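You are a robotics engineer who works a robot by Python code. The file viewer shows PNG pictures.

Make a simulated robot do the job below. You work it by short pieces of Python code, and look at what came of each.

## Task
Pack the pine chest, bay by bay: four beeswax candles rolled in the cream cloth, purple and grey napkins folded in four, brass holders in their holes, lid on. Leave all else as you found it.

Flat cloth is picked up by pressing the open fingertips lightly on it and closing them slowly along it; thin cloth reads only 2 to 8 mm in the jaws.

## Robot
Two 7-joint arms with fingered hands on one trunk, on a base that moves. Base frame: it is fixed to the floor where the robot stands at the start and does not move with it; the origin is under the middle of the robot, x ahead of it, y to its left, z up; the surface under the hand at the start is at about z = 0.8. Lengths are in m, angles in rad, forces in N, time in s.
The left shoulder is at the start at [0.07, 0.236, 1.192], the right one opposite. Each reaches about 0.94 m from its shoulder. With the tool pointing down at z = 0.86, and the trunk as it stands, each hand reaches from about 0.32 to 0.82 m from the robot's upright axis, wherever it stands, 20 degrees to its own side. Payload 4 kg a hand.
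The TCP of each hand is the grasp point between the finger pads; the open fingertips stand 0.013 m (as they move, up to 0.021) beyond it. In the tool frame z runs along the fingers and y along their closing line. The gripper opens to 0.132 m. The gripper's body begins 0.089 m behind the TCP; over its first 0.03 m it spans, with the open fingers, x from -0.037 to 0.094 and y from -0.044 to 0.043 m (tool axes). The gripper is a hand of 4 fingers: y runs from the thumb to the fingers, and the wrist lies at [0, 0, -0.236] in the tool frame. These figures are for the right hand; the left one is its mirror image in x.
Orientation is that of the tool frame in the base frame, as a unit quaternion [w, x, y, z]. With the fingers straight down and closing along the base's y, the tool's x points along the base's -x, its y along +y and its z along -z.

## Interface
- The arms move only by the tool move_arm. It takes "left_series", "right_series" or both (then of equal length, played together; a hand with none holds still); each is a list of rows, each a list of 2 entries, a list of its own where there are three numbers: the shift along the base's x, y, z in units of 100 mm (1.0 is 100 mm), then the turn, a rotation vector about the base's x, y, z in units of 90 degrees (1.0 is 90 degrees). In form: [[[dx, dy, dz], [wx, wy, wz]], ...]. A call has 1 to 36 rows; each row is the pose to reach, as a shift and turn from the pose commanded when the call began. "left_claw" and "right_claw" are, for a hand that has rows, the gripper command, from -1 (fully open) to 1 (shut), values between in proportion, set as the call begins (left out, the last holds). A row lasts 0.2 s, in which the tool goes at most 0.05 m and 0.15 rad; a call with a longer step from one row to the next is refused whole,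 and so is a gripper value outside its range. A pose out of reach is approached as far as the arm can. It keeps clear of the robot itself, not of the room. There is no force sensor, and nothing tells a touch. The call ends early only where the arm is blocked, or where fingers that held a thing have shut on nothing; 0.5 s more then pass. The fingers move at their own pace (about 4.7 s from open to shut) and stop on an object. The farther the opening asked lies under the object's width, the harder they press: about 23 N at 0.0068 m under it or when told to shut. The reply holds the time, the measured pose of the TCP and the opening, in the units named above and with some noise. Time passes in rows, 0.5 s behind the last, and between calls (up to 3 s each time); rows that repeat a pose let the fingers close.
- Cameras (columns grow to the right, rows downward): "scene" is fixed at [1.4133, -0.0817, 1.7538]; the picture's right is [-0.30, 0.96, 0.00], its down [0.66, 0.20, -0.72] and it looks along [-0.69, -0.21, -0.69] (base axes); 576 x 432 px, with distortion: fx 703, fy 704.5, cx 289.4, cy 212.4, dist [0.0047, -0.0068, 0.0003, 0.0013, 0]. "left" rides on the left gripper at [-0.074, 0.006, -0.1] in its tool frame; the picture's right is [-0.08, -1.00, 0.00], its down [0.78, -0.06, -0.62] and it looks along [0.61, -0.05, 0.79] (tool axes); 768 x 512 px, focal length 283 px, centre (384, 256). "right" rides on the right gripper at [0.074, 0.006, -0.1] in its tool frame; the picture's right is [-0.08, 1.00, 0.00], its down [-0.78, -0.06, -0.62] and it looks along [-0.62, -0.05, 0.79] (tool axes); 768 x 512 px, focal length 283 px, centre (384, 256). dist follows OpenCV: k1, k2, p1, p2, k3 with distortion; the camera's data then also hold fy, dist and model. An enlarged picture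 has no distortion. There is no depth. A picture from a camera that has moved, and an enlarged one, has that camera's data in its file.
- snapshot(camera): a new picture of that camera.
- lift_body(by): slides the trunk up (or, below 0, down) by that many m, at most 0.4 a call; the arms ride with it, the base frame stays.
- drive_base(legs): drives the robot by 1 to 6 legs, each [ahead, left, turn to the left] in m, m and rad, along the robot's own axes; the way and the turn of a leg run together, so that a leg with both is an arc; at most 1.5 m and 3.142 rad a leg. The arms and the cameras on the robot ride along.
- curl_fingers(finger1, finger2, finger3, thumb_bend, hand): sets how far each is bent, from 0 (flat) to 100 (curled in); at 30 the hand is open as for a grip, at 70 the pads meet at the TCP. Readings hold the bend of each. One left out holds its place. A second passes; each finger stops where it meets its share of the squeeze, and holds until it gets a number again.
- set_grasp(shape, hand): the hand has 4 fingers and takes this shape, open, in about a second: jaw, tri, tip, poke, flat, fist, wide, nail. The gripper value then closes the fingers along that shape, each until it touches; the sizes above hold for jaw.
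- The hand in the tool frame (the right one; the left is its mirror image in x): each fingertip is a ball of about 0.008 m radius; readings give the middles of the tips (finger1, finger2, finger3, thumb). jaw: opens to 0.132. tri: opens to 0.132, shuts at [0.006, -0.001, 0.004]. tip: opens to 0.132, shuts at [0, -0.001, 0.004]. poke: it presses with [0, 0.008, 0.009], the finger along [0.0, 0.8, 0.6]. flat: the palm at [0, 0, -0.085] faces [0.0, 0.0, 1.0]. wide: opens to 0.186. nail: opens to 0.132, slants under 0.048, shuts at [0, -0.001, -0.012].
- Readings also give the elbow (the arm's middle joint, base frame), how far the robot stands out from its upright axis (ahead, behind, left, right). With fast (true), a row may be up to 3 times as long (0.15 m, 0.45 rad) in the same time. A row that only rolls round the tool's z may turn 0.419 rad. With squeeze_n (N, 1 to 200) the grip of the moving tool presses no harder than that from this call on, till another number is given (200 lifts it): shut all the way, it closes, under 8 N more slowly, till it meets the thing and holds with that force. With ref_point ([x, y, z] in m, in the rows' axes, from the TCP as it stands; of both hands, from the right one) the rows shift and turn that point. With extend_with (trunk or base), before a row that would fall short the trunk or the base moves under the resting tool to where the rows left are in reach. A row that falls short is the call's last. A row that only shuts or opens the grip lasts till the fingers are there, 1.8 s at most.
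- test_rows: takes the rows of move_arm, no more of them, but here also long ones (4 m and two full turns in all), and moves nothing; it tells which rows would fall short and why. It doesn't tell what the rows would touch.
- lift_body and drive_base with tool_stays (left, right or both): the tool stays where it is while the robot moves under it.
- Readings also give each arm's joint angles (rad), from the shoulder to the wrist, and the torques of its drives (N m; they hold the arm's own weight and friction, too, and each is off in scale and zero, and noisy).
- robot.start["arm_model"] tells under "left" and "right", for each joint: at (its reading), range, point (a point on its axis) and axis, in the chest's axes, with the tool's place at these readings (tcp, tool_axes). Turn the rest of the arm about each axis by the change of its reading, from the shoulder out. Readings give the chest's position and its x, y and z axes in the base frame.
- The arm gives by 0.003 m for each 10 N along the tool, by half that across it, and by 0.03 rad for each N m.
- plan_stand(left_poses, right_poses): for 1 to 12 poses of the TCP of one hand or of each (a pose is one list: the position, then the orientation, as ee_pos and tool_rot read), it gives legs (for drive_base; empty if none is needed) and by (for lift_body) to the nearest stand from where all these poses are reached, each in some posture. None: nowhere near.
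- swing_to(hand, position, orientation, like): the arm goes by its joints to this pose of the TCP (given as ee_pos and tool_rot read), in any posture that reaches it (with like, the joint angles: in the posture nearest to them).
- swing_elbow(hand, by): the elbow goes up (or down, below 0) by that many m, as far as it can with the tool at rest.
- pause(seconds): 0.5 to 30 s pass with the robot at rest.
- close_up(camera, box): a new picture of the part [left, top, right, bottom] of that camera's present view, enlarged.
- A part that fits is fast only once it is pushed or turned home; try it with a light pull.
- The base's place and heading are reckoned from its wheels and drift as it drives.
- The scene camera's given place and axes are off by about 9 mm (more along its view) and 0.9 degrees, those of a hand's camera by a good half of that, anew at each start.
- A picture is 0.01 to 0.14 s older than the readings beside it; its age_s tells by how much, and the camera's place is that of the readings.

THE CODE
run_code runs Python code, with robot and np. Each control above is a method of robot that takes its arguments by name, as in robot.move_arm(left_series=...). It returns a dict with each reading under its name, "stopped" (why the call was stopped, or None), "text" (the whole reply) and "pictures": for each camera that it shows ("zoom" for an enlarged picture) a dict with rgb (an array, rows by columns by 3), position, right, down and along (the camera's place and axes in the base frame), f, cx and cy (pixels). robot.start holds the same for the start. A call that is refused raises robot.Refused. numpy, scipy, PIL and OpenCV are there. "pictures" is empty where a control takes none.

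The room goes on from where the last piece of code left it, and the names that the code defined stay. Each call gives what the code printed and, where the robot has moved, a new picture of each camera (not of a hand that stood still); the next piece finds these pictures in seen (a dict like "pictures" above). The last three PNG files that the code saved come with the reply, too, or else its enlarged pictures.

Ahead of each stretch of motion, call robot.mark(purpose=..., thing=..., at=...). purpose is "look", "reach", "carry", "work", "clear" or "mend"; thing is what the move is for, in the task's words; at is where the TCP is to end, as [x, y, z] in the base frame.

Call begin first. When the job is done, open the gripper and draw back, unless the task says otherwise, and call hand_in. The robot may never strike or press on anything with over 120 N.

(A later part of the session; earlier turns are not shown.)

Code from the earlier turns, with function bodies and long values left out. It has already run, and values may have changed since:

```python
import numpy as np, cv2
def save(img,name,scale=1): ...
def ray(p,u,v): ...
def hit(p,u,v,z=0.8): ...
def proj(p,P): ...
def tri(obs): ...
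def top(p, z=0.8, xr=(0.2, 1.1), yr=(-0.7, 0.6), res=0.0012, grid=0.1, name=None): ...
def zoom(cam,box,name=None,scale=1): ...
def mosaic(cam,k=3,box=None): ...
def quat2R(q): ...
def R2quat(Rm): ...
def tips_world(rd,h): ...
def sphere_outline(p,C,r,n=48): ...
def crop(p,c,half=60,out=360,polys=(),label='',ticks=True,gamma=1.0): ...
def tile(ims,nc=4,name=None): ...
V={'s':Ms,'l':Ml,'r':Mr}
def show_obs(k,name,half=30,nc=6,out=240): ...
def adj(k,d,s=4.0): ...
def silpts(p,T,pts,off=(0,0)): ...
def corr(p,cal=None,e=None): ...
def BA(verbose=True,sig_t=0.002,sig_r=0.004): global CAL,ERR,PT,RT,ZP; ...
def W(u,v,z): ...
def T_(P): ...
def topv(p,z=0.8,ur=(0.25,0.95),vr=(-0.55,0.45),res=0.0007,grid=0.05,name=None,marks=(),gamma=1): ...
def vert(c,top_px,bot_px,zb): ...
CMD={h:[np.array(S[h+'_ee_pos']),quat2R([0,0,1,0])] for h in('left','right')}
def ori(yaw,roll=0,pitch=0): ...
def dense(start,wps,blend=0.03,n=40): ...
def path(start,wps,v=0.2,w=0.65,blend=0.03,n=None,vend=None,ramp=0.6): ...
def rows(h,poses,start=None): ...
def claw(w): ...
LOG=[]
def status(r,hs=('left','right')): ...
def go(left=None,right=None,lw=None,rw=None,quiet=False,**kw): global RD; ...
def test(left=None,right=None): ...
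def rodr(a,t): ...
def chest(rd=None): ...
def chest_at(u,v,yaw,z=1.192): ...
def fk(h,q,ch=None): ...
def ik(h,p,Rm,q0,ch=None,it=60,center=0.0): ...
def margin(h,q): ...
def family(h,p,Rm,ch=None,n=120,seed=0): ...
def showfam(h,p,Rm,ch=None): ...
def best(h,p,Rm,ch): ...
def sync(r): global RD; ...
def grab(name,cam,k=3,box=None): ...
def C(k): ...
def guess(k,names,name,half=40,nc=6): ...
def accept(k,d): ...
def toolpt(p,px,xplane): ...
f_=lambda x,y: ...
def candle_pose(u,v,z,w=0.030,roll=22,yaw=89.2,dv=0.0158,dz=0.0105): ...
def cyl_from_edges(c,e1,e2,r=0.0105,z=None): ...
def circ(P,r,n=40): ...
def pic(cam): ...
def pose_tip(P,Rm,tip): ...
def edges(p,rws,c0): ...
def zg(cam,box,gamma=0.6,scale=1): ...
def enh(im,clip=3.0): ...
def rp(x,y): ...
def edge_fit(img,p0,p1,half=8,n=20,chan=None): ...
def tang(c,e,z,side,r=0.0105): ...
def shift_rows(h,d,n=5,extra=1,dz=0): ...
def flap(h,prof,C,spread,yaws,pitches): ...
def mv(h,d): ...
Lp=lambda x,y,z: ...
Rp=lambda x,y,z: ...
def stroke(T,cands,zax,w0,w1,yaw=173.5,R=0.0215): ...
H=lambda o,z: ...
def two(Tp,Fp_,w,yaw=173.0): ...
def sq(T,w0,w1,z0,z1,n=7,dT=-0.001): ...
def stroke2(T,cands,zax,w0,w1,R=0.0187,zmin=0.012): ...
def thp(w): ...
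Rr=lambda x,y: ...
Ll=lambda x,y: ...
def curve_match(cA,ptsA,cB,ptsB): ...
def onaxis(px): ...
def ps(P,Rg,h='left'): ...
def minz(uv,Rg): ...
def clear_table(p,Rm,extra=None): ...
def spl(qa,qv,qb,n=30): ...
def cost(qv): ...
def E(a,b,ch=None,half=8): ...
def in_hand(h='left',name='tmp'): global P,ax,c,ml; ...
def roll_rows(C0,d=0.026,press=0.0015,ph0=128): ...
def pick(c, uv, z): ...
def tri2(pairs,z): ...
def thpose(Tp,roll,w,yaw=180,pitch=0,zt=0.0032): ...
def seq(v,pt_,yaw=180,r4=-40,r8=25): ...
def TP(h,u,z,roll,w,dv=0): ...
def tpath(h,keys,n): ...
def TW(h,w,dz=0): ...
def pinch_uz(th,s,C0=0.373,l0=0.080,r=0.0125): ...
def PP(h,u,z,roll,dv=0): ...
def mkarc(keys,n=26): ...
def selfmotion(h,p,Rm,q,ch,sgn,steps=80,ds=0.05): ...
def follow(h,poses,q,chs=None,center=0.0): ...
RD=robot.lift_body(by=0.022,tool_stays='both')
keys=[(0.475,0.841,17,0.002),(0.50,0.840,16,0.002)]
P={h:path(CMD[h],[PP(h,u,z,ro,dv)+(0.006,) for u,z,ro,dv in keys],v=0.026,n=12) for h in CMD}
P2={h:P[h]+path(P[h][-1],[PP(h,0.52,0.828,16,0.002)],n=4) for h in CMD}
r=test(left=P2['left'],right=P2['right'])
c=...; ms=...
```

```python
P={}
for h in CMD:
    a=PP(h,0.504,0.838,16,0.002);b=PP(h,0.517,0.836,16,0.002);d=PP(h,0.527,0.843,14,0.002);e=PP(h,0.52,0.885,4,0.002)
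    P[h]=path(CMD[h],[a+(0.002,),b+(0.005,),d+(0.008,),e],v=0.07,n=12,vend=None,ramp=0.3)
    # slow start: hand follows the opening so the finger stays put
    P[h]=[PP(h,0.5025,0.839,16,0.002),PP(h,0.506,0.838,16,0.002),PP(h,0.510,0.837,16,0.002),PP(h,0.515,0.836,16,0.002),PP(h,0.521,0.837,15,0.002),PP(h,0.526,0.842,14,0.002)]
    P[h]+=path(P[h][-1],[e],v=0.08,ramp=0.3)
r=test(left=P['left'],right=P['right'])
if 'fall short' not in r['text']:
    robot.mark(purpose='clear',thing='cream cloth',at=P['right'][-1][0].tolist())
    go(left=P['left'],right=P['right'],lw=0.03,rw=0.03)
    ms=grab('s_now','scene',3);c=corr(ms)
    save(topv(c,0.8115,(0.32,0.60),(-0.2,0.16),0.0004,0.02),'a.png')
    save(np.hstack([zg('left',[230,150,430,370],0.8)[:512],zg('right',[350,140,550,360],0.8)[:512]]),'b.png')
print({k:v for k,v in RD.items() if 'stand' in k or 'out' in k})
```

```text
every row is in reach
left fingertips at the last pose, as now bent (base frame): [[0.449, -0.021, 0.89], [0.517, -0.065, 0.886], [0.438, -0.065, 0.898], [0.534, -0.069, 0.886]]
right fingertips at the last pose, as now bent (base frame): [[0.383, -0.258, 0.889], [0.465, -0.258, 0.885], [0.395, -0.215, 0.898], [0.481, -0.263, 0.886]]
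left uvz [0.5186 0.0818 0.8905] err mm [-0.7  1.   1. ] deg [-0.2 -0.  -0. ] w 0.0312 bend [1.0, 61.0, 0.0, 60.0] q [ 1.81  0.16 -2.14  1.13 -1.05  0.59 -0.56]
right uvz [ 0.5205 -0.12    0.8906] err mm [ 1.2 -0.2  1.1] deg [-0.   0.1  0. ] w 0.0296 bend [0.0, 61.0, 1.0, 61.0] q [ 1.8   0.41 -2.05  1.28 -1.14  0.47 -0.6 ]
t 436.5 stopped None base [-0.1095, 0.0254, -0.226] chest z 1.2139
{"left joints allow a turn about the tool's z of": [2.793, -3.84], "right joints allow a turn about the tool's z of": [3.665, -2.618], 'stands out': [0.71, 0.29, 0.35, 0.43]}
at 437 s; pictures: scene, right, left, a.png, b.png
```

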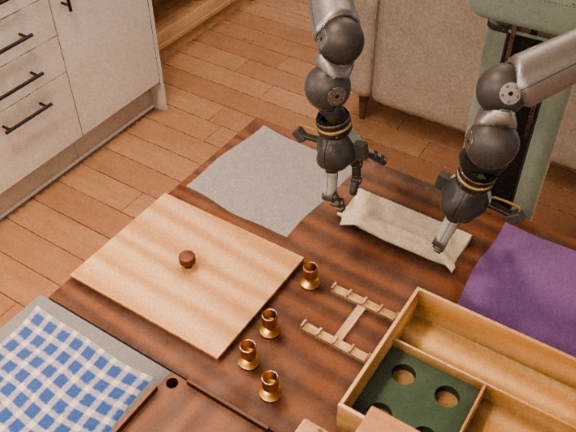

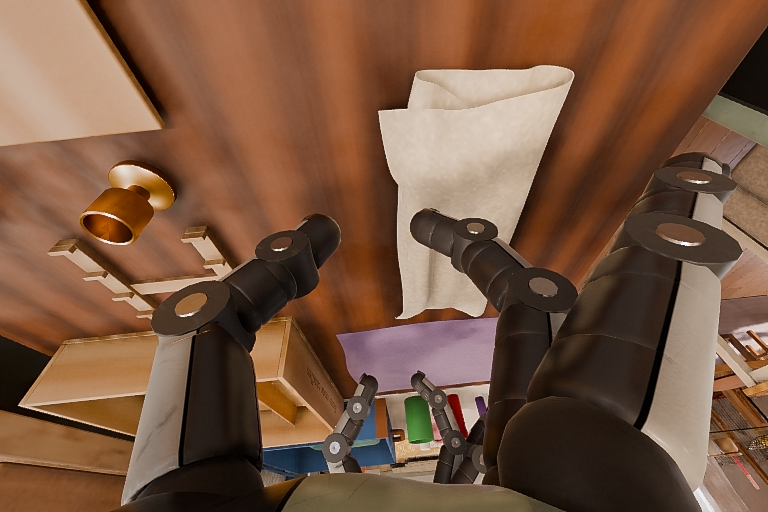

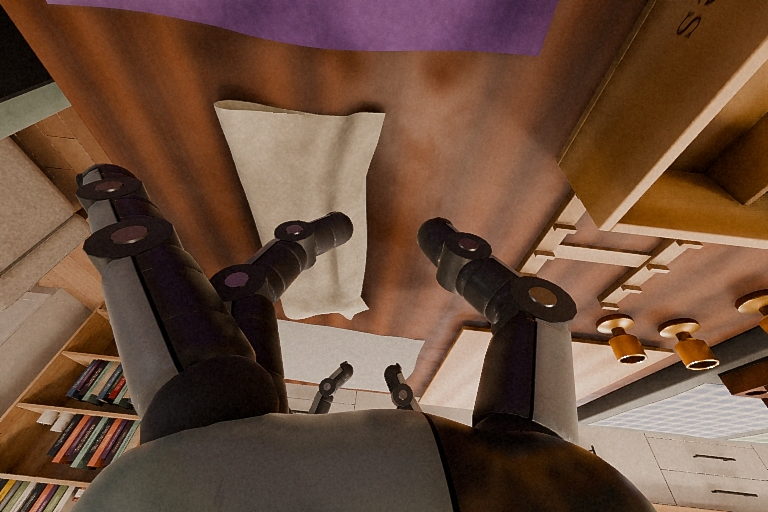

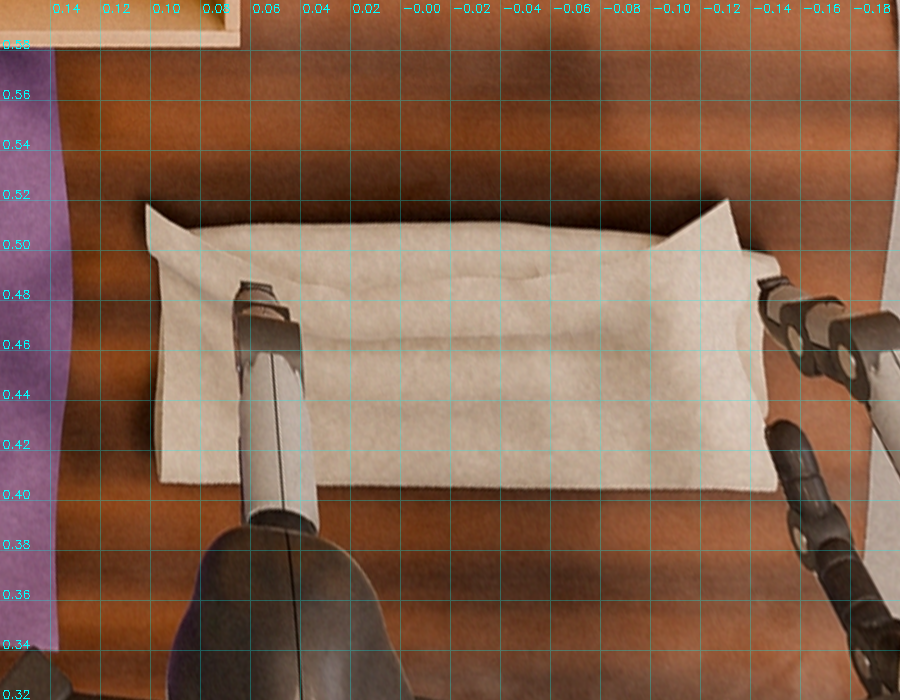

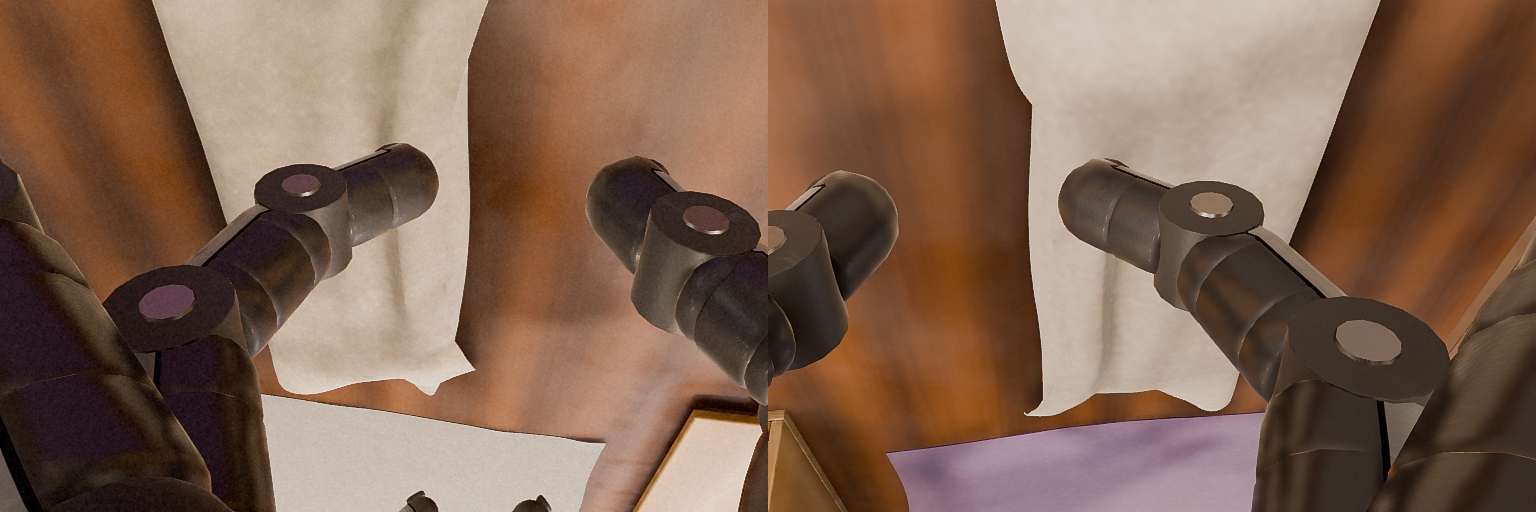

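```python
pr_=robot.snapshot(camera='right')['pictures']['right']
Rt=quat2R(RD['right_tool_rot']);tp=np.array(RD['right_ee_pos'])
def tool_hit(px,py,x=0.010):
    d=np.array(pr_['along'])+np.array(pr_['right'])*(px-pr_['cx'])/pr_['f']+np.array(pr_['down'])*(py-pr_['cy'])/pr_['f']
    o=Rt.T@(np.array(pr_['position'])-tp);d=Rt.T@d;return o+d*(x-o[0])/d[0]
for nm,pts_ in dict(w030=[(281,243),(190,305),(475,227),(543,287)],w000=[(323,238),(236,293),(435,227),(497,279)],w052=[(257,246),(168,314),(501,228),(563,290)]).items():
    print(nm,[tool_hit(*q_).round(4).tolist() for q_ in pts_])
print('disc edges',[tool_hit(*q_).round(4).tolist() for q_ in[(255,247),(308,238),(152,318),(226,298),(453,227),(497,228),(511,285),(577,292)]])
print(RD['right_fingertips'])
ms=grab('s_now','scene',3);c=corr(ms)
save(topv(c,0.868,(0.58,0.95),(0.03,0.45),0.0005,0.02),'a.png')
save(zg('scene',[330,270,576,432],0.8,1.5),'b.png')
```

```text
w030 [[0.01, -0.0412, -0.0052], [0.01, -0.0619, -0.0375], [0.01, 0.0381, -0.0027], [0.01, 0.0496, -0.0381]]
w000 [[0.01, -0.024, -0.0035], [0.01, -0.0484, -0.0331], [0.01, 0.0223, -0.0007], [0.01, 0.0373, -0.0335]]
w052 [[0.01, -0.0509, -0.0062], [0.01, -0.0672, -0.0408], [0.01, 0.0478, -0.0046], [0.01, 0.0547, -0.0398]]
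disc edges [[0.01, -0.0515, -0.0068], [0.01, -0.0304, -0.0028], [0.01, -0.0716, -0.0422], [0.01, -0.0509, -0.0352], [0.01, 0.0295, -0.0016], [0.01, 0.0463, -0.0044], [0.01, 0.0406, -0.0365], [0.01, 0.0582, -0.0409]]
[[0.0228, 0.1029, -0.0125], [-0.0007, 0.0233, 0.0054], [-0.0236, 0.1016, -0.0111], [0.0, -0.0248, 0.0042]]
at 437 s; pictures: a.png, b.png
```

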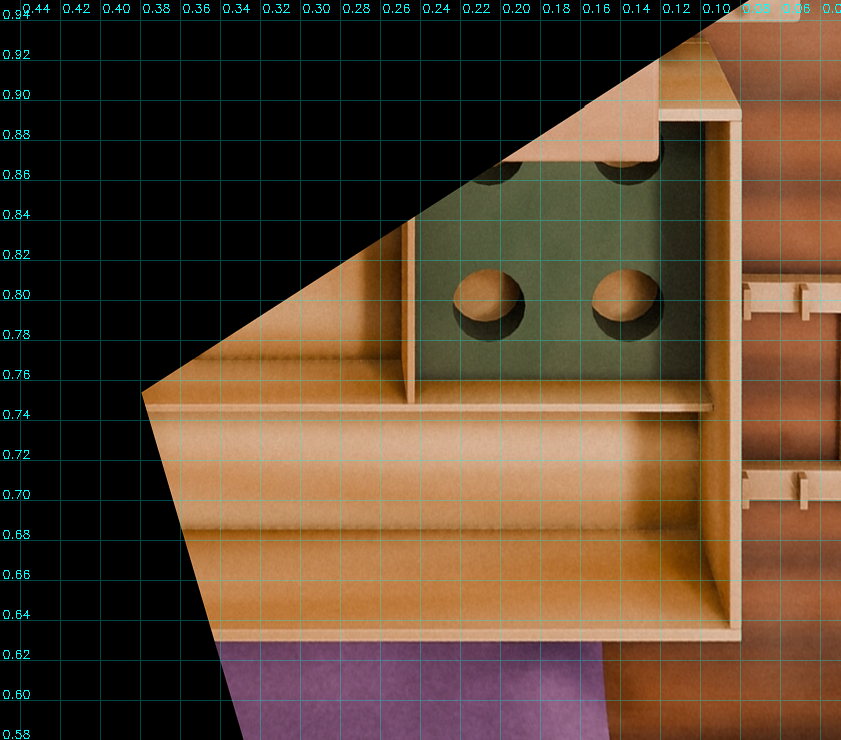

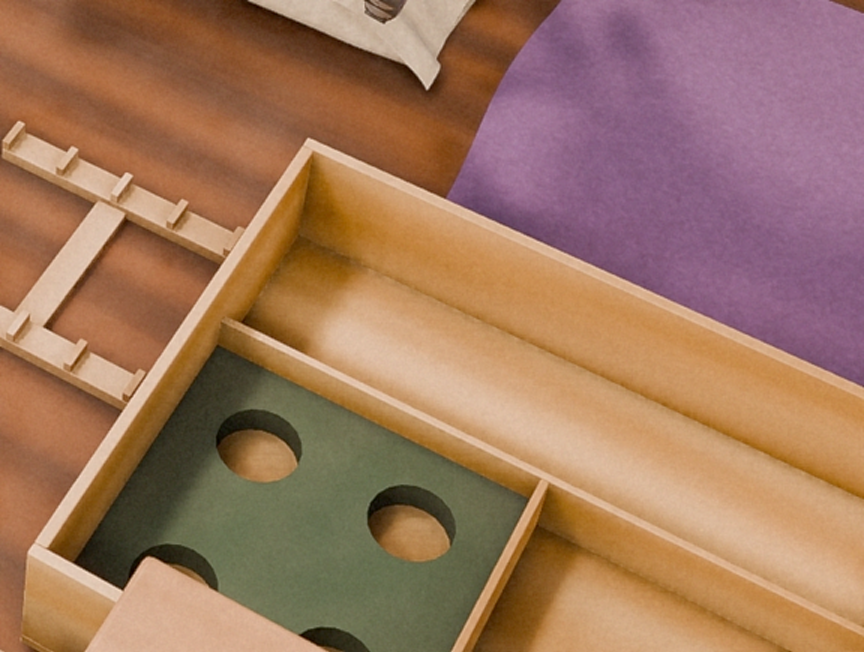

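```python
G=(W(0.458,-0.035,0.818),ori(180));Bp=(W(0.70,0.246,0.85),ori(180));Bh=(W(0.70,0.246,0.93),ori(180))
print(T_(np.array(RD['chest position'])),RD['base'] if 'base' in RD else [k for k in RD])
for h,cands in(('right',[(0.0,0.2,0),(0.04,0.2,0),(0.04,0.24,0),(0.07,0.24,0),(0.04,0.2,10)]),('left',[(0,0,0),(0.03,0.05,0),(0.03,0.1,0),(0.03,0.15,-10)])):
    for (u,v,yw) in cands:
        out=[]
        for p_,R_ in(G,Bp,Bh):
            m,q=best(h,p_,R_,chest_at(u,v,yw,1.21));out.append((round(m,2),None if q is None else q.round(1).tolist()))
        print(h,(u,v,yw),[o[0] for o in out],out[0][1],out[1][1])
save(zg('scene',[330,270,576,432],0.8,1),'b.png')
```

```text
[-0.1048 -0.0052  1.2139] ['stopped', 'text', 'time_s', 'left_ee_pos', 'left_tool_rot', 'left_width', 'left_shape', 'left_bend', 'left_fingertips', 'left_joint angles', 'left_joint torques', 'left_elbow', 'right_ee_pos', 'right_tool_rot', 'right_width', 'right_shape', 'right_bend', 'right_fingertips', 'right_joint angles', 'right_joint torques', 'right_elbow', "left joints allow a turn about the tool's z of", "right joints allow a turn about the tool's z of", 'trunk travel left (down, up)', 'robot x, y, heading', 'stands out', 'chest position', 'chest axes', 'pictures']
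right (0.0, 0.2, 0) [0.18, -0.02, -0.02] [1.6, 0.8, -1.9, 2.0, -1.3, -0.1, -0.4] [1.6, -0.4, -2.5, 0.4, -1.0, 0.9, -0.5]
right (0.04, 0.2, 0) [0.16, 0.02, 0.03] [1.6, 0.9, -1.9, 2.1, -1.3, -0.1, -0.4] [1.7, -0.4, -2.5, 0.5, -1.0, 0.9, -0.4]
right (0.04, 0.24, 0) [0.14, 0.15, 0.17] [1.6, 1.0, -1.9, 2.1, -1.3, -0.1, -0.5] [1.7, -0.2, -2.3, 0.6, -1.1, 0.7, -0.6]
right (0.07, 0.24, 0) [0.13, 0.21, 0.21] [1.6, 1.0, -1.8, 2.2, -1.3, -0.2, -0.4] [1.7, -0.1, -2.0, 0.8, -1.3, 0.4, -0.6]
right (0.04, 0.2, 10) [0.1, 0.19, 0.18] [1.5, 1.2, -1.8, 2.2, -1.4, -0.2, -0.3] [1.6, 0.0, -2.0, 0.8, -1.3, 0.4, -0.6]
left (0, 0, 0) [0.27, 0.24, 0.19] [1.7, 0.1, -2.0, 1.6, -1.2, 0.1, 0.0] [1.6, 0.2, -2.2, 0.6, -1.2, 0.5, -1.0]
left (0.03, 0.05, 0) [0.28, 0.18, 0.14] [1.7, -0.1, -1.9, 1.6, -1.2, 0.1, 0.1] [1.7, 0.3, -2.0, 0.9, -1.3, 0.3, -0.9]
left (0.03, 0.1, 0) [0.18, 0.19, 0.16] [1.6, -0.2, -1.9, 1.4, -1.2, 0.1, 0.1] [1.7, 0.2, -2.0, 0.9, -1.3, 0.4, -0.8]
left (0.03, 0.15, -10) [0.25, 0.18, 0.14] [1.6, -0.2, -1.9, 1.4, -1.2, 0.1, 0.2] [1.7, 0.4, -2.0, 1.1, -1.3, 0.2, -0.7]
at 437 s; pictures: b.png
```

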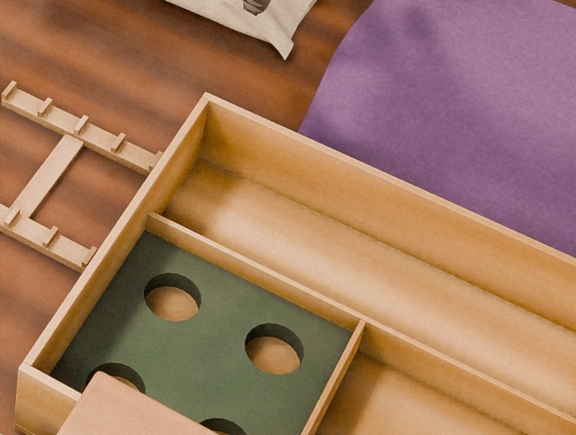

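```python
for i in range(len(LOG)-22,len(LOG)):
    r=LOG[i];print(i,r['time_s'],list(r.get('pictures',{}).keys()),r['stands out'])
print(list(V.keys()))
```

```text
102 379.5 [] [0.69, 0.29, 0.34, 0.43]
103 382.4 [] [0.7, 0.29, 0.34, 0.43]
104 385.4 [] [0.69, 0.29, 0.34, 0.43]
105 388.3 [] [0.7, 0.29, 0.34, 0.42]
106 389.8 [] [0.69, 0.29, 0.34, 0.43]
107 392.9 [] [0.64, 0.29, 0.36, 0.45]
108 394.8 [] [0.63, 0.29, 0.36, 0.46]
109 397.7 [] [0.63, 0.29, 0.36, 0.46]
110 401.9 [] [0.53, 0.29, 0.44, 0.51]
111 403.5 [] [0.53, 0.29, 0.44, 0.51]
112 406.9 [] [0.49, 0.29, 0.46, 0.52]
113 410.2 [] [0.48, 0.29, 0.42, 0.5]
114 411.5 [] [0.48, 0.29, 0.43, 0.51]
115 412.1 [] [0.48, 0.29, 0.43, 0.51]
116 413.8 [] [0.48, 0.29, 0.41, 0.51]
117 416.2 [] [0.49, 0.29, 0.34, 0.55]
118 418.2 [] [0.49, 0.29, 0.35, 0.56]
119 420.5 [] [0.49, 0.29, 0.34, 0.54]
120 424.2 [] [0.49, 0.29, 0.34, 0.49]
121 430.4 [] [0.7, 0.29, 0.33, 0.42]
122 433.9 [] [0.75, 0.29, 0.3, 0.38]
123 436.5 [] [0.71, 0.29, 0.35, 0.43]
['s', 'l', 'r', 'l1', 'r1', 'r2', 'l2', 's2', 'r3', 's3', 'r4', 'l3', 's4', 'r5', 's5', 'l4', 'r6', 'l5', 's6', 'r7', 's7', 'r8', 's8', 'r9', 's9', 'r10', 's10', 'r11', 'r12', 'l12', 'zl', 's12', 'r13', 's13', 'r14', 'l14', 's14', 'r15', 'l15', 's15', 's16', 'r16', 'l16', 'r17', 'l17', 'S30', 'R31', 'L31', 'S31', 'R32', 'R33', 'R34', 'R35', 'L35', 'R36', 'L36', 'S36', 'R37', 'L37', 'S37', 'R38', 'L38', 'S38', 'R39', 'L39', 'R40', 'L40', 'S40', 'R41', 'L41', 'S41', 'R42', 'L42', 'R43', 'L43', 'R44', 'L44', 'R45', 'L45', 'S45', 'R46', 'L46', 'S46', 'S46f', 'R46f', 'L46f', 'R47', 'R47z', 'L47z', 'L48', 'L49', 'L50', 'tmp', 'R51', 'S51', 'R52', 'R53', 's_now', 'l_now', 'r_now', 'l_now2']
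at 437 s; pictures: none, as the robot has not moved
```

```python
def camof(r,h):
    Rt=quat2R(r[h+'_tool_rot']);s=1 if h=='right' else -1
    al=np.array([-0.615*s,-0.05,0.787]);rt=np.array([-0.08,s*1.0,0]);rt=np.array([-0.08,1.0*s,0]);dn=np.array([-0.78*s,-0.06,-0.62])
    return dict(position=np.array(r[h+'_ee_pos'])+Rt@np.array([0.074*s,0.006,-0.1]),along=Rt@al,right=Rt@rt,down=Rt@dn,f=283.,cx=384.,cy=256.)
def rr(c_,px,py):
    d=c_['along']+c_['right']*(px-384)/283+c_['down']*(py-256)/283;return c_['position'],d/np.linalg.norm(d)
def trr(rs):
    A=sum(np.eye(3)-np.outer(d,d) for o,d in rs);b=sum((np.eye(3)-np.outer(d,d))@o for o,d in rs);return np.linalg.solve(A,b)
bx=LOG[112]['robot x, y, heading'];Rb=rodr([0,0,1],bx[2])
def inb(P): return (Rb.T@(P-np.array([bx[0],bx[1],0]))).round(3)
print(inb(trr([rr(camof(LOG[110],'left'),303,150),rr(camof(LOG[112],'left'),313,154),rr(camof(LOG[113],'left'),30,247)])))
print(inb(trr([rr(camof(LOG[112],'left'),367,100),rr(camof(LOG[113],'left'),87,148)])))
print(inb(trr([rr(camof(LOG[110],'right'),470,160),rr(camof(LOG[112],'right'),462,164),rr(camof(LOG[113],'right'),738,258)])))
print(inb(trr([rr(camof(LOG[112],'right'),405,122),rr(camof(LOG[113],'right'),678,148)])))
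# foot of the table seen in the same pictures
for nm,a,b in(('right foot tip',('left',113,222,203),('left',116,222,202)),):
    o,d=rr(camof(LOG[113],'left'),222,203);print(nm,T_(o+d*(0.03-o[2])/d[2]).round(3))
o,d=rr(camof(LOG[113],'right'),552,192);print('left foot tip',T_(o+d*(0.03-o[2])/d[2]).round(3))
save(zg('scene',[0,0,576,432],0.8,1),'b.png')
```

```text
[ 0.05  -0.33   0.058]
[ 0.287 -0.065  0.306]
[ 0.014  0.408 -0.06 ]
[0.279 0.062 0.225]
right foot tip [ 0.33  -0.408  0.03 ]
left foot tip [0.33 0.33 0.03]
at 437 s; pictures: b.png
```

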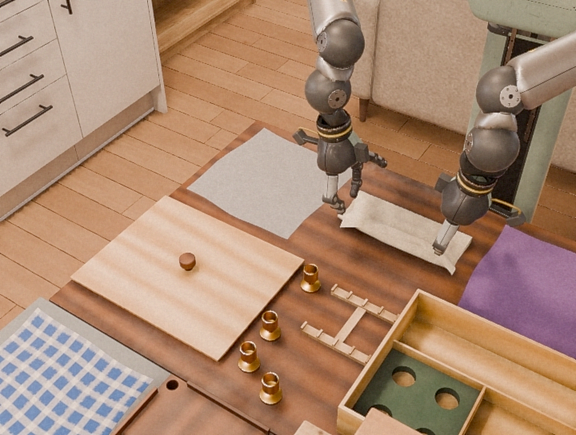

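```python
for z in (0.15,0.2,0.25):
    print(z)
    for h,ps_ in(('left',[(367,10),(367,100),(313,154),(225,146),(195,115)]),('right',[(398,15),(405,122),(462,164),(548,148),(572,125)])):
        out=[]
        for p_ in ps_:
            o,d=rr(camof(LOG[112],h),*p_);out.append(inb(o+d*(z-o[2])/d[2])[:2].tolist())
        print(h,out)
print(robot.plan_stand(left_poses=[list(W(0.87,0.325,0.95))+list(R2quat(ori(180,-15))),list(W(0.745,0.325,0.85))+list(R2quat(ori(180,-40)))]))
save(zg('scene',[0,0,576,432],0.8,1),'b.png')
```

```text
0.15
left [[0.27, 0.058], [0.267, -0.113], [0.1, -0.274], [-0.179, -0.277], [-0.233, -0.191]]
right [[0.267, -0.111], [0.268, 0.108], [0.101, 0.267], [-0.171, 0.271], [-0.224, 0.211]]
0.2
left [[0.28, 0.064], [0.276, -0.096], [0.121, -0.246], [-0.139, -0.249], [-0.19, -0.168]]
right [[0.276, -0.119], [0.277, 0.086], [0.12, 0.235], [-0.134, 0.238], [-0.183, 0.182]]
0.25
left [[0.289, 0.07], [0.286, -0.078], [0.141, -0.218], [-0.1, -0.22], [-0.148, -0.145]]
right [[0.284, -0.126], [0.285, 0.064], [0.14, 0.202], [-0.096, 0.205], [-0.142, 0.153]]
{'stopped': None, 'text': 'legs: [[0.3, 0.0, 0.0]]\nby: 0.0', 'legs': [[0.3, 0.0, 0.0]], 'by': 0.0, 'pictures': {}}
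at 437 s; pictures: scene, b.png
```

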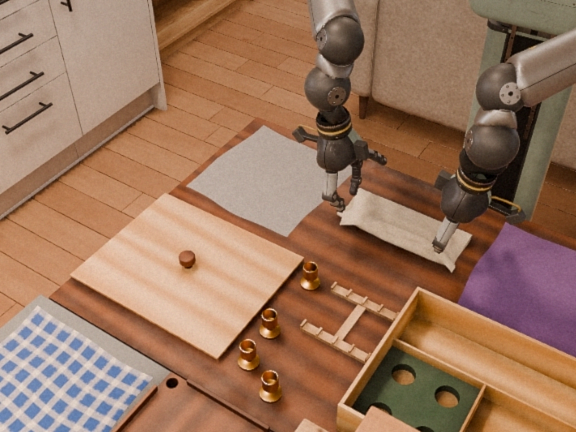

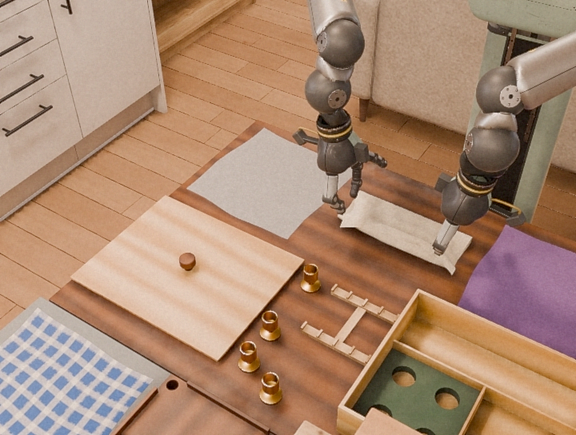

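```python
tasks=[('right','grasp',G),('right','bay',Bp),('right','bayhi',Bh),
('right','n1',(W(0.458,0.175,0.813),ori(180,0,-5))),('left','n1',(W(0.458,0.355,0.813),ori(180,0,5))),
('right','n1hi',(W(0.56,0.175,0.95),ori(180,0,-5))),('left','n1hi',(W(0.56,0.355,0.95),ori(180,0,5))),
('right','n1e',(W(0.46,0.175,0.82),ori(180,-35,-5))),('left','n1e',(W(0.46,0.355,0.82),ori(180,-35,5))),
('left','nb_hi',(W(0.85,0.325,0.95),ori(180,-15))),('left','nb_e',(W(0.745,0.325,0.85),ori(180,-40)))]
print([t[0][0]+'_'+t[1] for t in tasks])
for st in [(0.0,0.08,18),(0.02,0.10,15),(0.0,0.14,12),(0.04,0.12,15),(0.12,0.07,15),(0.15,0.05,10)]:
    print(st,[round(best(h,*pp_,chest_at(*st,1.21))[0],2) for h,n_,pp_ in tasks])
save(zg('scene',[0,0,576,432],0.8,1),'b.png')
```

```text
['r_grasp', 'r_bay', 'r_bayhi', 'r_n1', 'l_n1', 'r_n1hi', 'l_n1hi', 'r_n1e', 'l_n1e', 'l_nb_hi', 'l_nb_e']
(0.0, 0.08, 18) [0.14, -0.02, -0.02, 0.29, 0.27, 0.24, 0.22, 0.12, 0.4, -0.12, 0.61]
(0.02, 0.1, 15) [0.15, -0.0, 0.02, 0.29, 0.27, 0.25, 0.22, 0.11, 0.29, -0.08, 0.67]
(0.0, 0.14, 12) [0.14, -0.02, -0.01, 0.29, 0.27, 0.24, 0.23, 0.13, 0.32, -0.09, 0.65]
(0.04, 0.12, 15) [0.12, 0.25, 0.23, 0.29, 0.27, 0.24, 0.24, 0.1, 0.23, -0.07, 0.63]
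(0.12, 0.07, 15) [0.03, 0.2, 0.21, 0.31, 0.22, 0.29, 0.19, -0.01, 0.04, 0.19, 0.6]
(0.15, 0.05, 10) [0.05, 0.14, 0.15, 0.32, 0.17, 0.33, 0.11, -0.03, -0.02, 0.23, 0.6]
at 437 s; pictures: b.png
```

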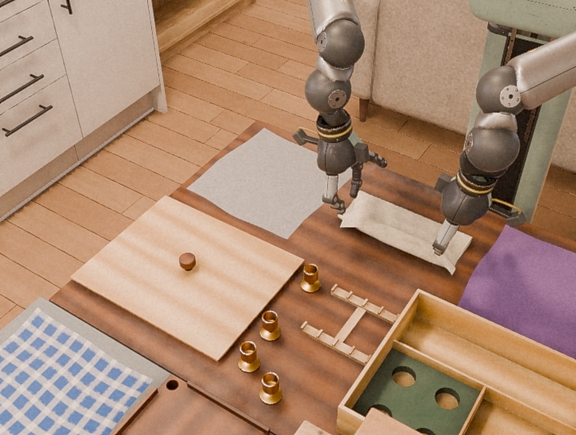

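```python
tr=(W(0.458,-0.035,0.872),ori(180));tl=(W(0.33,0.18,0.92),ori(168,0,5))
pl=path(CMD['left'],[tl],v=0.18);pr=[CMD['right']]*1+path(CMD['right'],[tr],v=0.1,n=len(pl)-1)
r=test(left=pl,right=pr)
if 'fall short' not in r['text']:
    robot.mark(purpose='reach',thing='candles rolled in the cream cloth',at=tr[0].tolist())
    go(left=pl,right=pr,rw=0.08)
    RD=robot.set_grasp(shape='jaw',hand='right')
    r=robot.drive_base(legs=[[0.175,0.100,0.209]],tool_stays='right');print(r['stopped']);sync(r)
    status(RD,['left','right'])
    b=RD['robot x, y, heading'];print(T_(np.array([b[0],b[1],0])),np.degrees(b[2])+16)
    ms=grab('s_now','scene',3);c=corr(ms)
    save(topv(c,0.8115,(0.32,0.60),(-0.2,0.16),0.0004,0.02,marks=[T_(t) for t in tips_world(RD,'right')]),'a.png')
```

```text
every row is in reach
left fingertips at the last pose, as now bent (base frame): [[0.288, 0.152, 0.931], [0.346, 0.093, 0.916], [0.266, 0.111, 0.935], [0.389, 0.071, 0.918]]
right fingertips at the last pose, as now bent (base frame): [[0.326, -0.155, 0.885], [0.409, -0.154, 0.868], [0.339, -0.111, 0.885], [0.455, -0.168, 0.868]]
left uvz [0.3302 0.1805 0.9207] err mm [0.2 0.5 0.7] deg [-0.   0.2 -0. ] w 0.0312 bend [1.0, 61.0, 0.0, 60.0] q [ 2.01  0.68 -2.06  2.1  -1.14  0.22 -0.45]
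right uvz [ 0.4584 -0.0357  0.8727] err mm [ 0.4 -0.7  0.7] deg [ 0.3  0.  -0.3] w 0.0796 bend [0.0, 46.0, 1.0, 46.0] q [ 1.78  0.24 -1.99  1.48 -1.22  0.23 -0.27]
t 439.5 stopped None base [-0.1095, 0.0254, -0.226] chest z 1.214
None
left uvz [0.4401 0.3964 0.921 ] err mm [0. 0. 0.] deg [0. 0. 0.] w 0.0312 bend [1.0, 61.0, 0.0, 60.0] q [ 2.01  0.68 -2.06  2.1  -1.14  0.23 -0.45]
right uvz [ 0.4611 -0.0336  0.8723] err mm [0. 0. 0.] deg [0. 0. 0.] w 0.132 bend [30.0, 30.0, 30.0, 30.0] q [ 1.91  1.02 -2.08  2.41 -1.29 -0.04  0.03]
t 444.9 stopped None base [0.0786, 0.103, -0.013] chest z 1.2128
[0.0472 0.1207 0.    ] 15.25515486632993
at 445 s; pictures: scene, right, left, a.png
```

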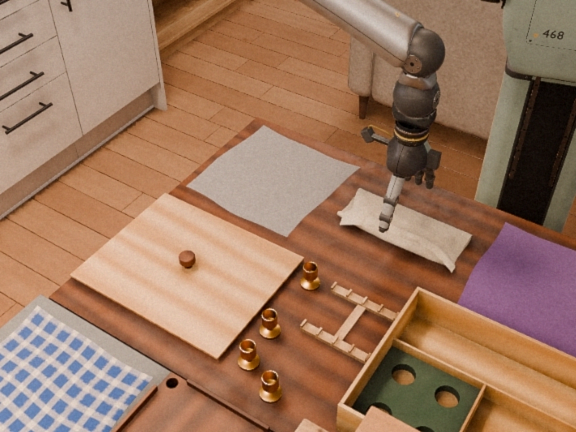

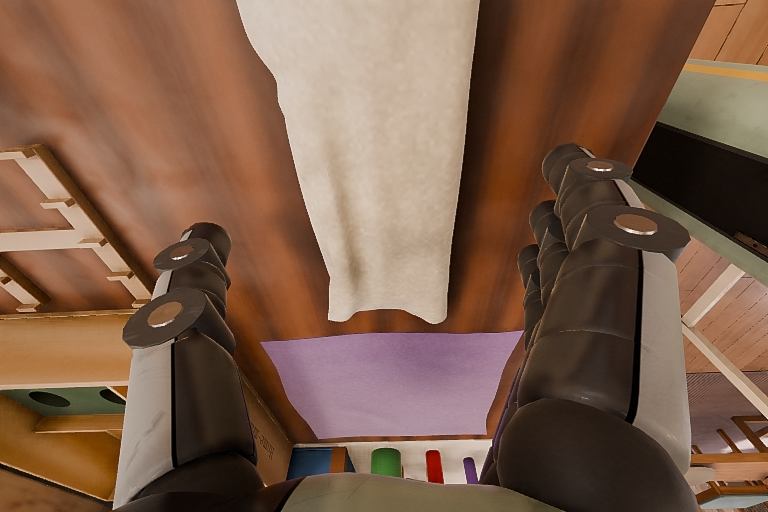

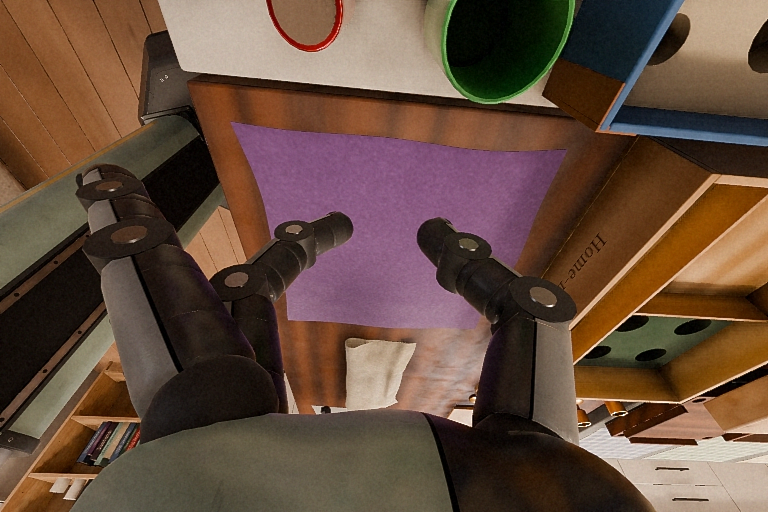

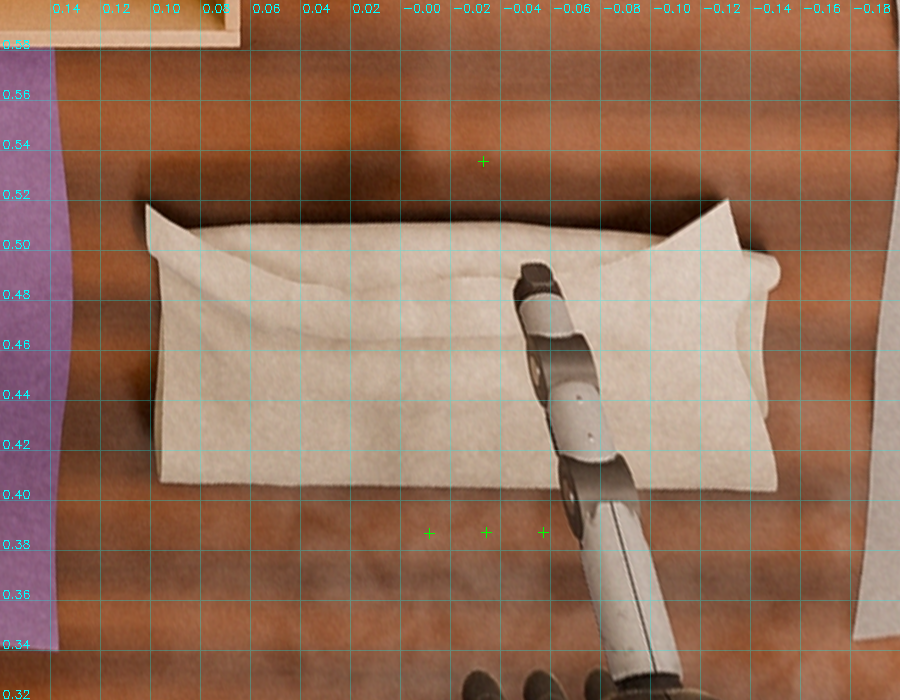

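```python
mr=grab('R60','right',2);cr=corr(mr);ml=grab('L60','left',2);cl=corr(ml)
save(np.hstack([topv(cr,0.8115,(0.36,0.56),(-0.16,0.14),0.0004,0.02),topv(c,0.8115,(0.36,0.56),(-0.16,0.14),0.0004,0.02)]),'a.png')
save(np.hstack([topv(cl,0.80,(0.28,0.68),(0.08,0.48),0.00055,0.02),topv(c,0.80,(0.28,0.68),(0.08,0.48),0.00055,0.02)]),'b.png')
save(np.hstack([topv(cl,0.868,(0.58,0.95),(0.03,0.47),0.0006,0.02),topv(cr,0.868,(0.58,0.95),(0.03,0.47),0.0006,0.02)]),'c.png')
```

```text
at 445 s; pictures: a.png, b.png, c.png
```

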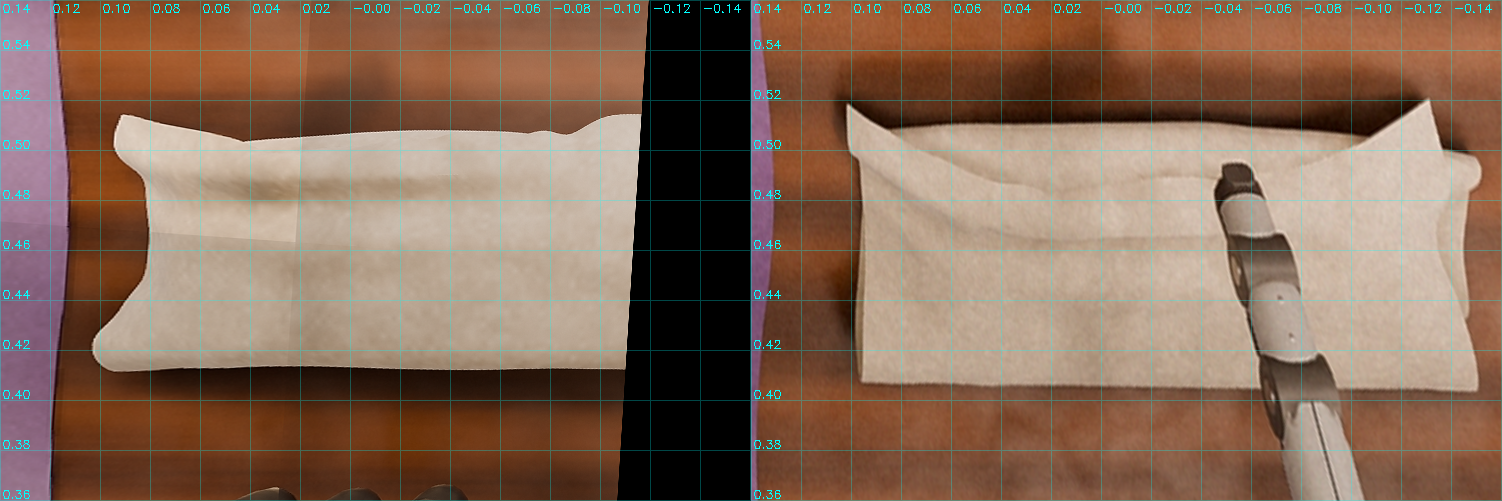

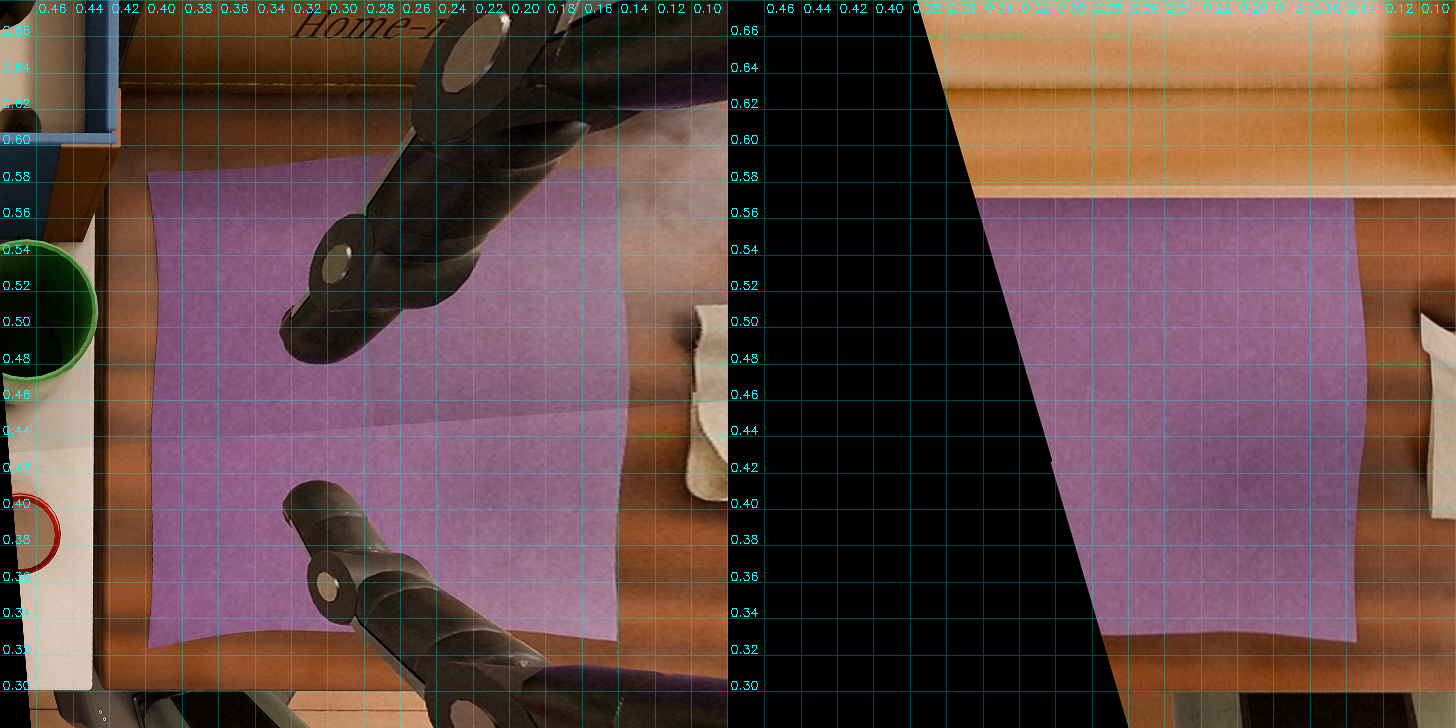

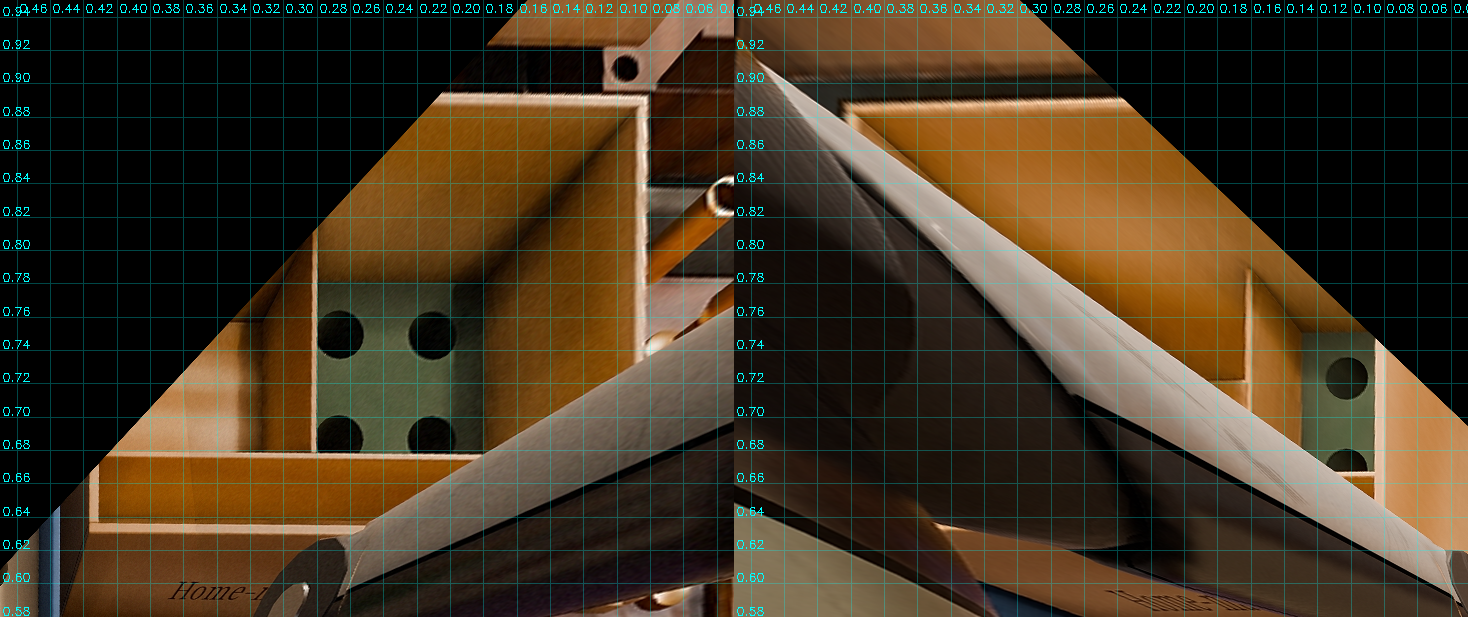

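```python
Gp=W(0.4595,-0.034,0.8163);R180=ori(180)
pr=path(CMD['right'],[(Gp+[0,0,0.03],R180,0.005),(Gp,R180)],v=0.07,vend=(0.025,0.008))
full=pr+path(pr[-1],[(Gp+[0,0,0.11],R180,0.03),(W(0.70,0.246,0.935),R180,0.03),(W(0.70,0.246,0.85),R180)],v=0.25,n=20)
r=test(right=full)
if 'fall short' not in r['text']:
    robot.mark(purpose='reach',thing='candles rolled in the cream cloth',at=Gp.tolist())
    go(right=pr,rw=0.108,squeeze_n=5)
    print([T_(t).round(4) for t in tips_world(RD,'right')])
    a=zg('right',[184,30,584,330],0.8)
    go(right=[CMD['right']]*5,rw=0.028,squeeze_n=5)
    print([T_(t).round(4) for t in tips_world(RD,'right')])
    save(np.hstack([a,zg('right',[184,30,584,330],0.8)]),'a.png')
    save(np.hstack([zg('left',[320,320,440,410],0.8),zg('scene',[325,170,485,290],0.8,512/432)[:512]]),'b.png')
```

```text
every row is in reach
right fingertips at the last pose, as now bent (base frame): [[0.663, 0.042, 0.845], [0.67, 0.064, 0.845], [0.676, 0.087, 0.845], [0.813, 0.023, 0.846]]
right uvz [ 0.4596 -0.0336  0.8164] err mm [0.1 0.4 0.1] deg [-0.   0.3  0.2] w 0.1084 bend [37.0, 37.0, 37.0, 37.0] q [ 1.76  0.99 -2.13  2.34 -1.2  -0.2  -0.02]
t 447.5 stopped None base [0.0785, 0.1029, -0.013] chest z 1.2129
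[array([ 0.3967, -0.0572,  0.8117]), array([ 0.397 , -0.0335,  0.8115]), array([ 0.3974, -0.0113,  0.8111]), array([ 0.522 , -0.0332,  0.8124])]
right uvz [ 0.4597 -0.0337  0.8163] err mm [0.2 0.3 0. ] deg [-0.   0.3  0.2] w 0.0756 bend [48.0, 49.0, 49.0, 45.0] q [ 1.76  0.99 -2.13  2.34 -1.2  -0.2  -0.02]
t 449.9 stopped None base [0.0785, 0.1029, -0.013] chest z 1.2129
[array([ 0.4158, -0.0571,  0.8115]), array([ 0.4171, -0.0344,  0.8112]), array([ 0.4163, -0.0114,  0.8106]), array([ 0.5161, -0.0335,  0.8131])]
at 452 s; pictures: scene, right, a.png, b.png
```

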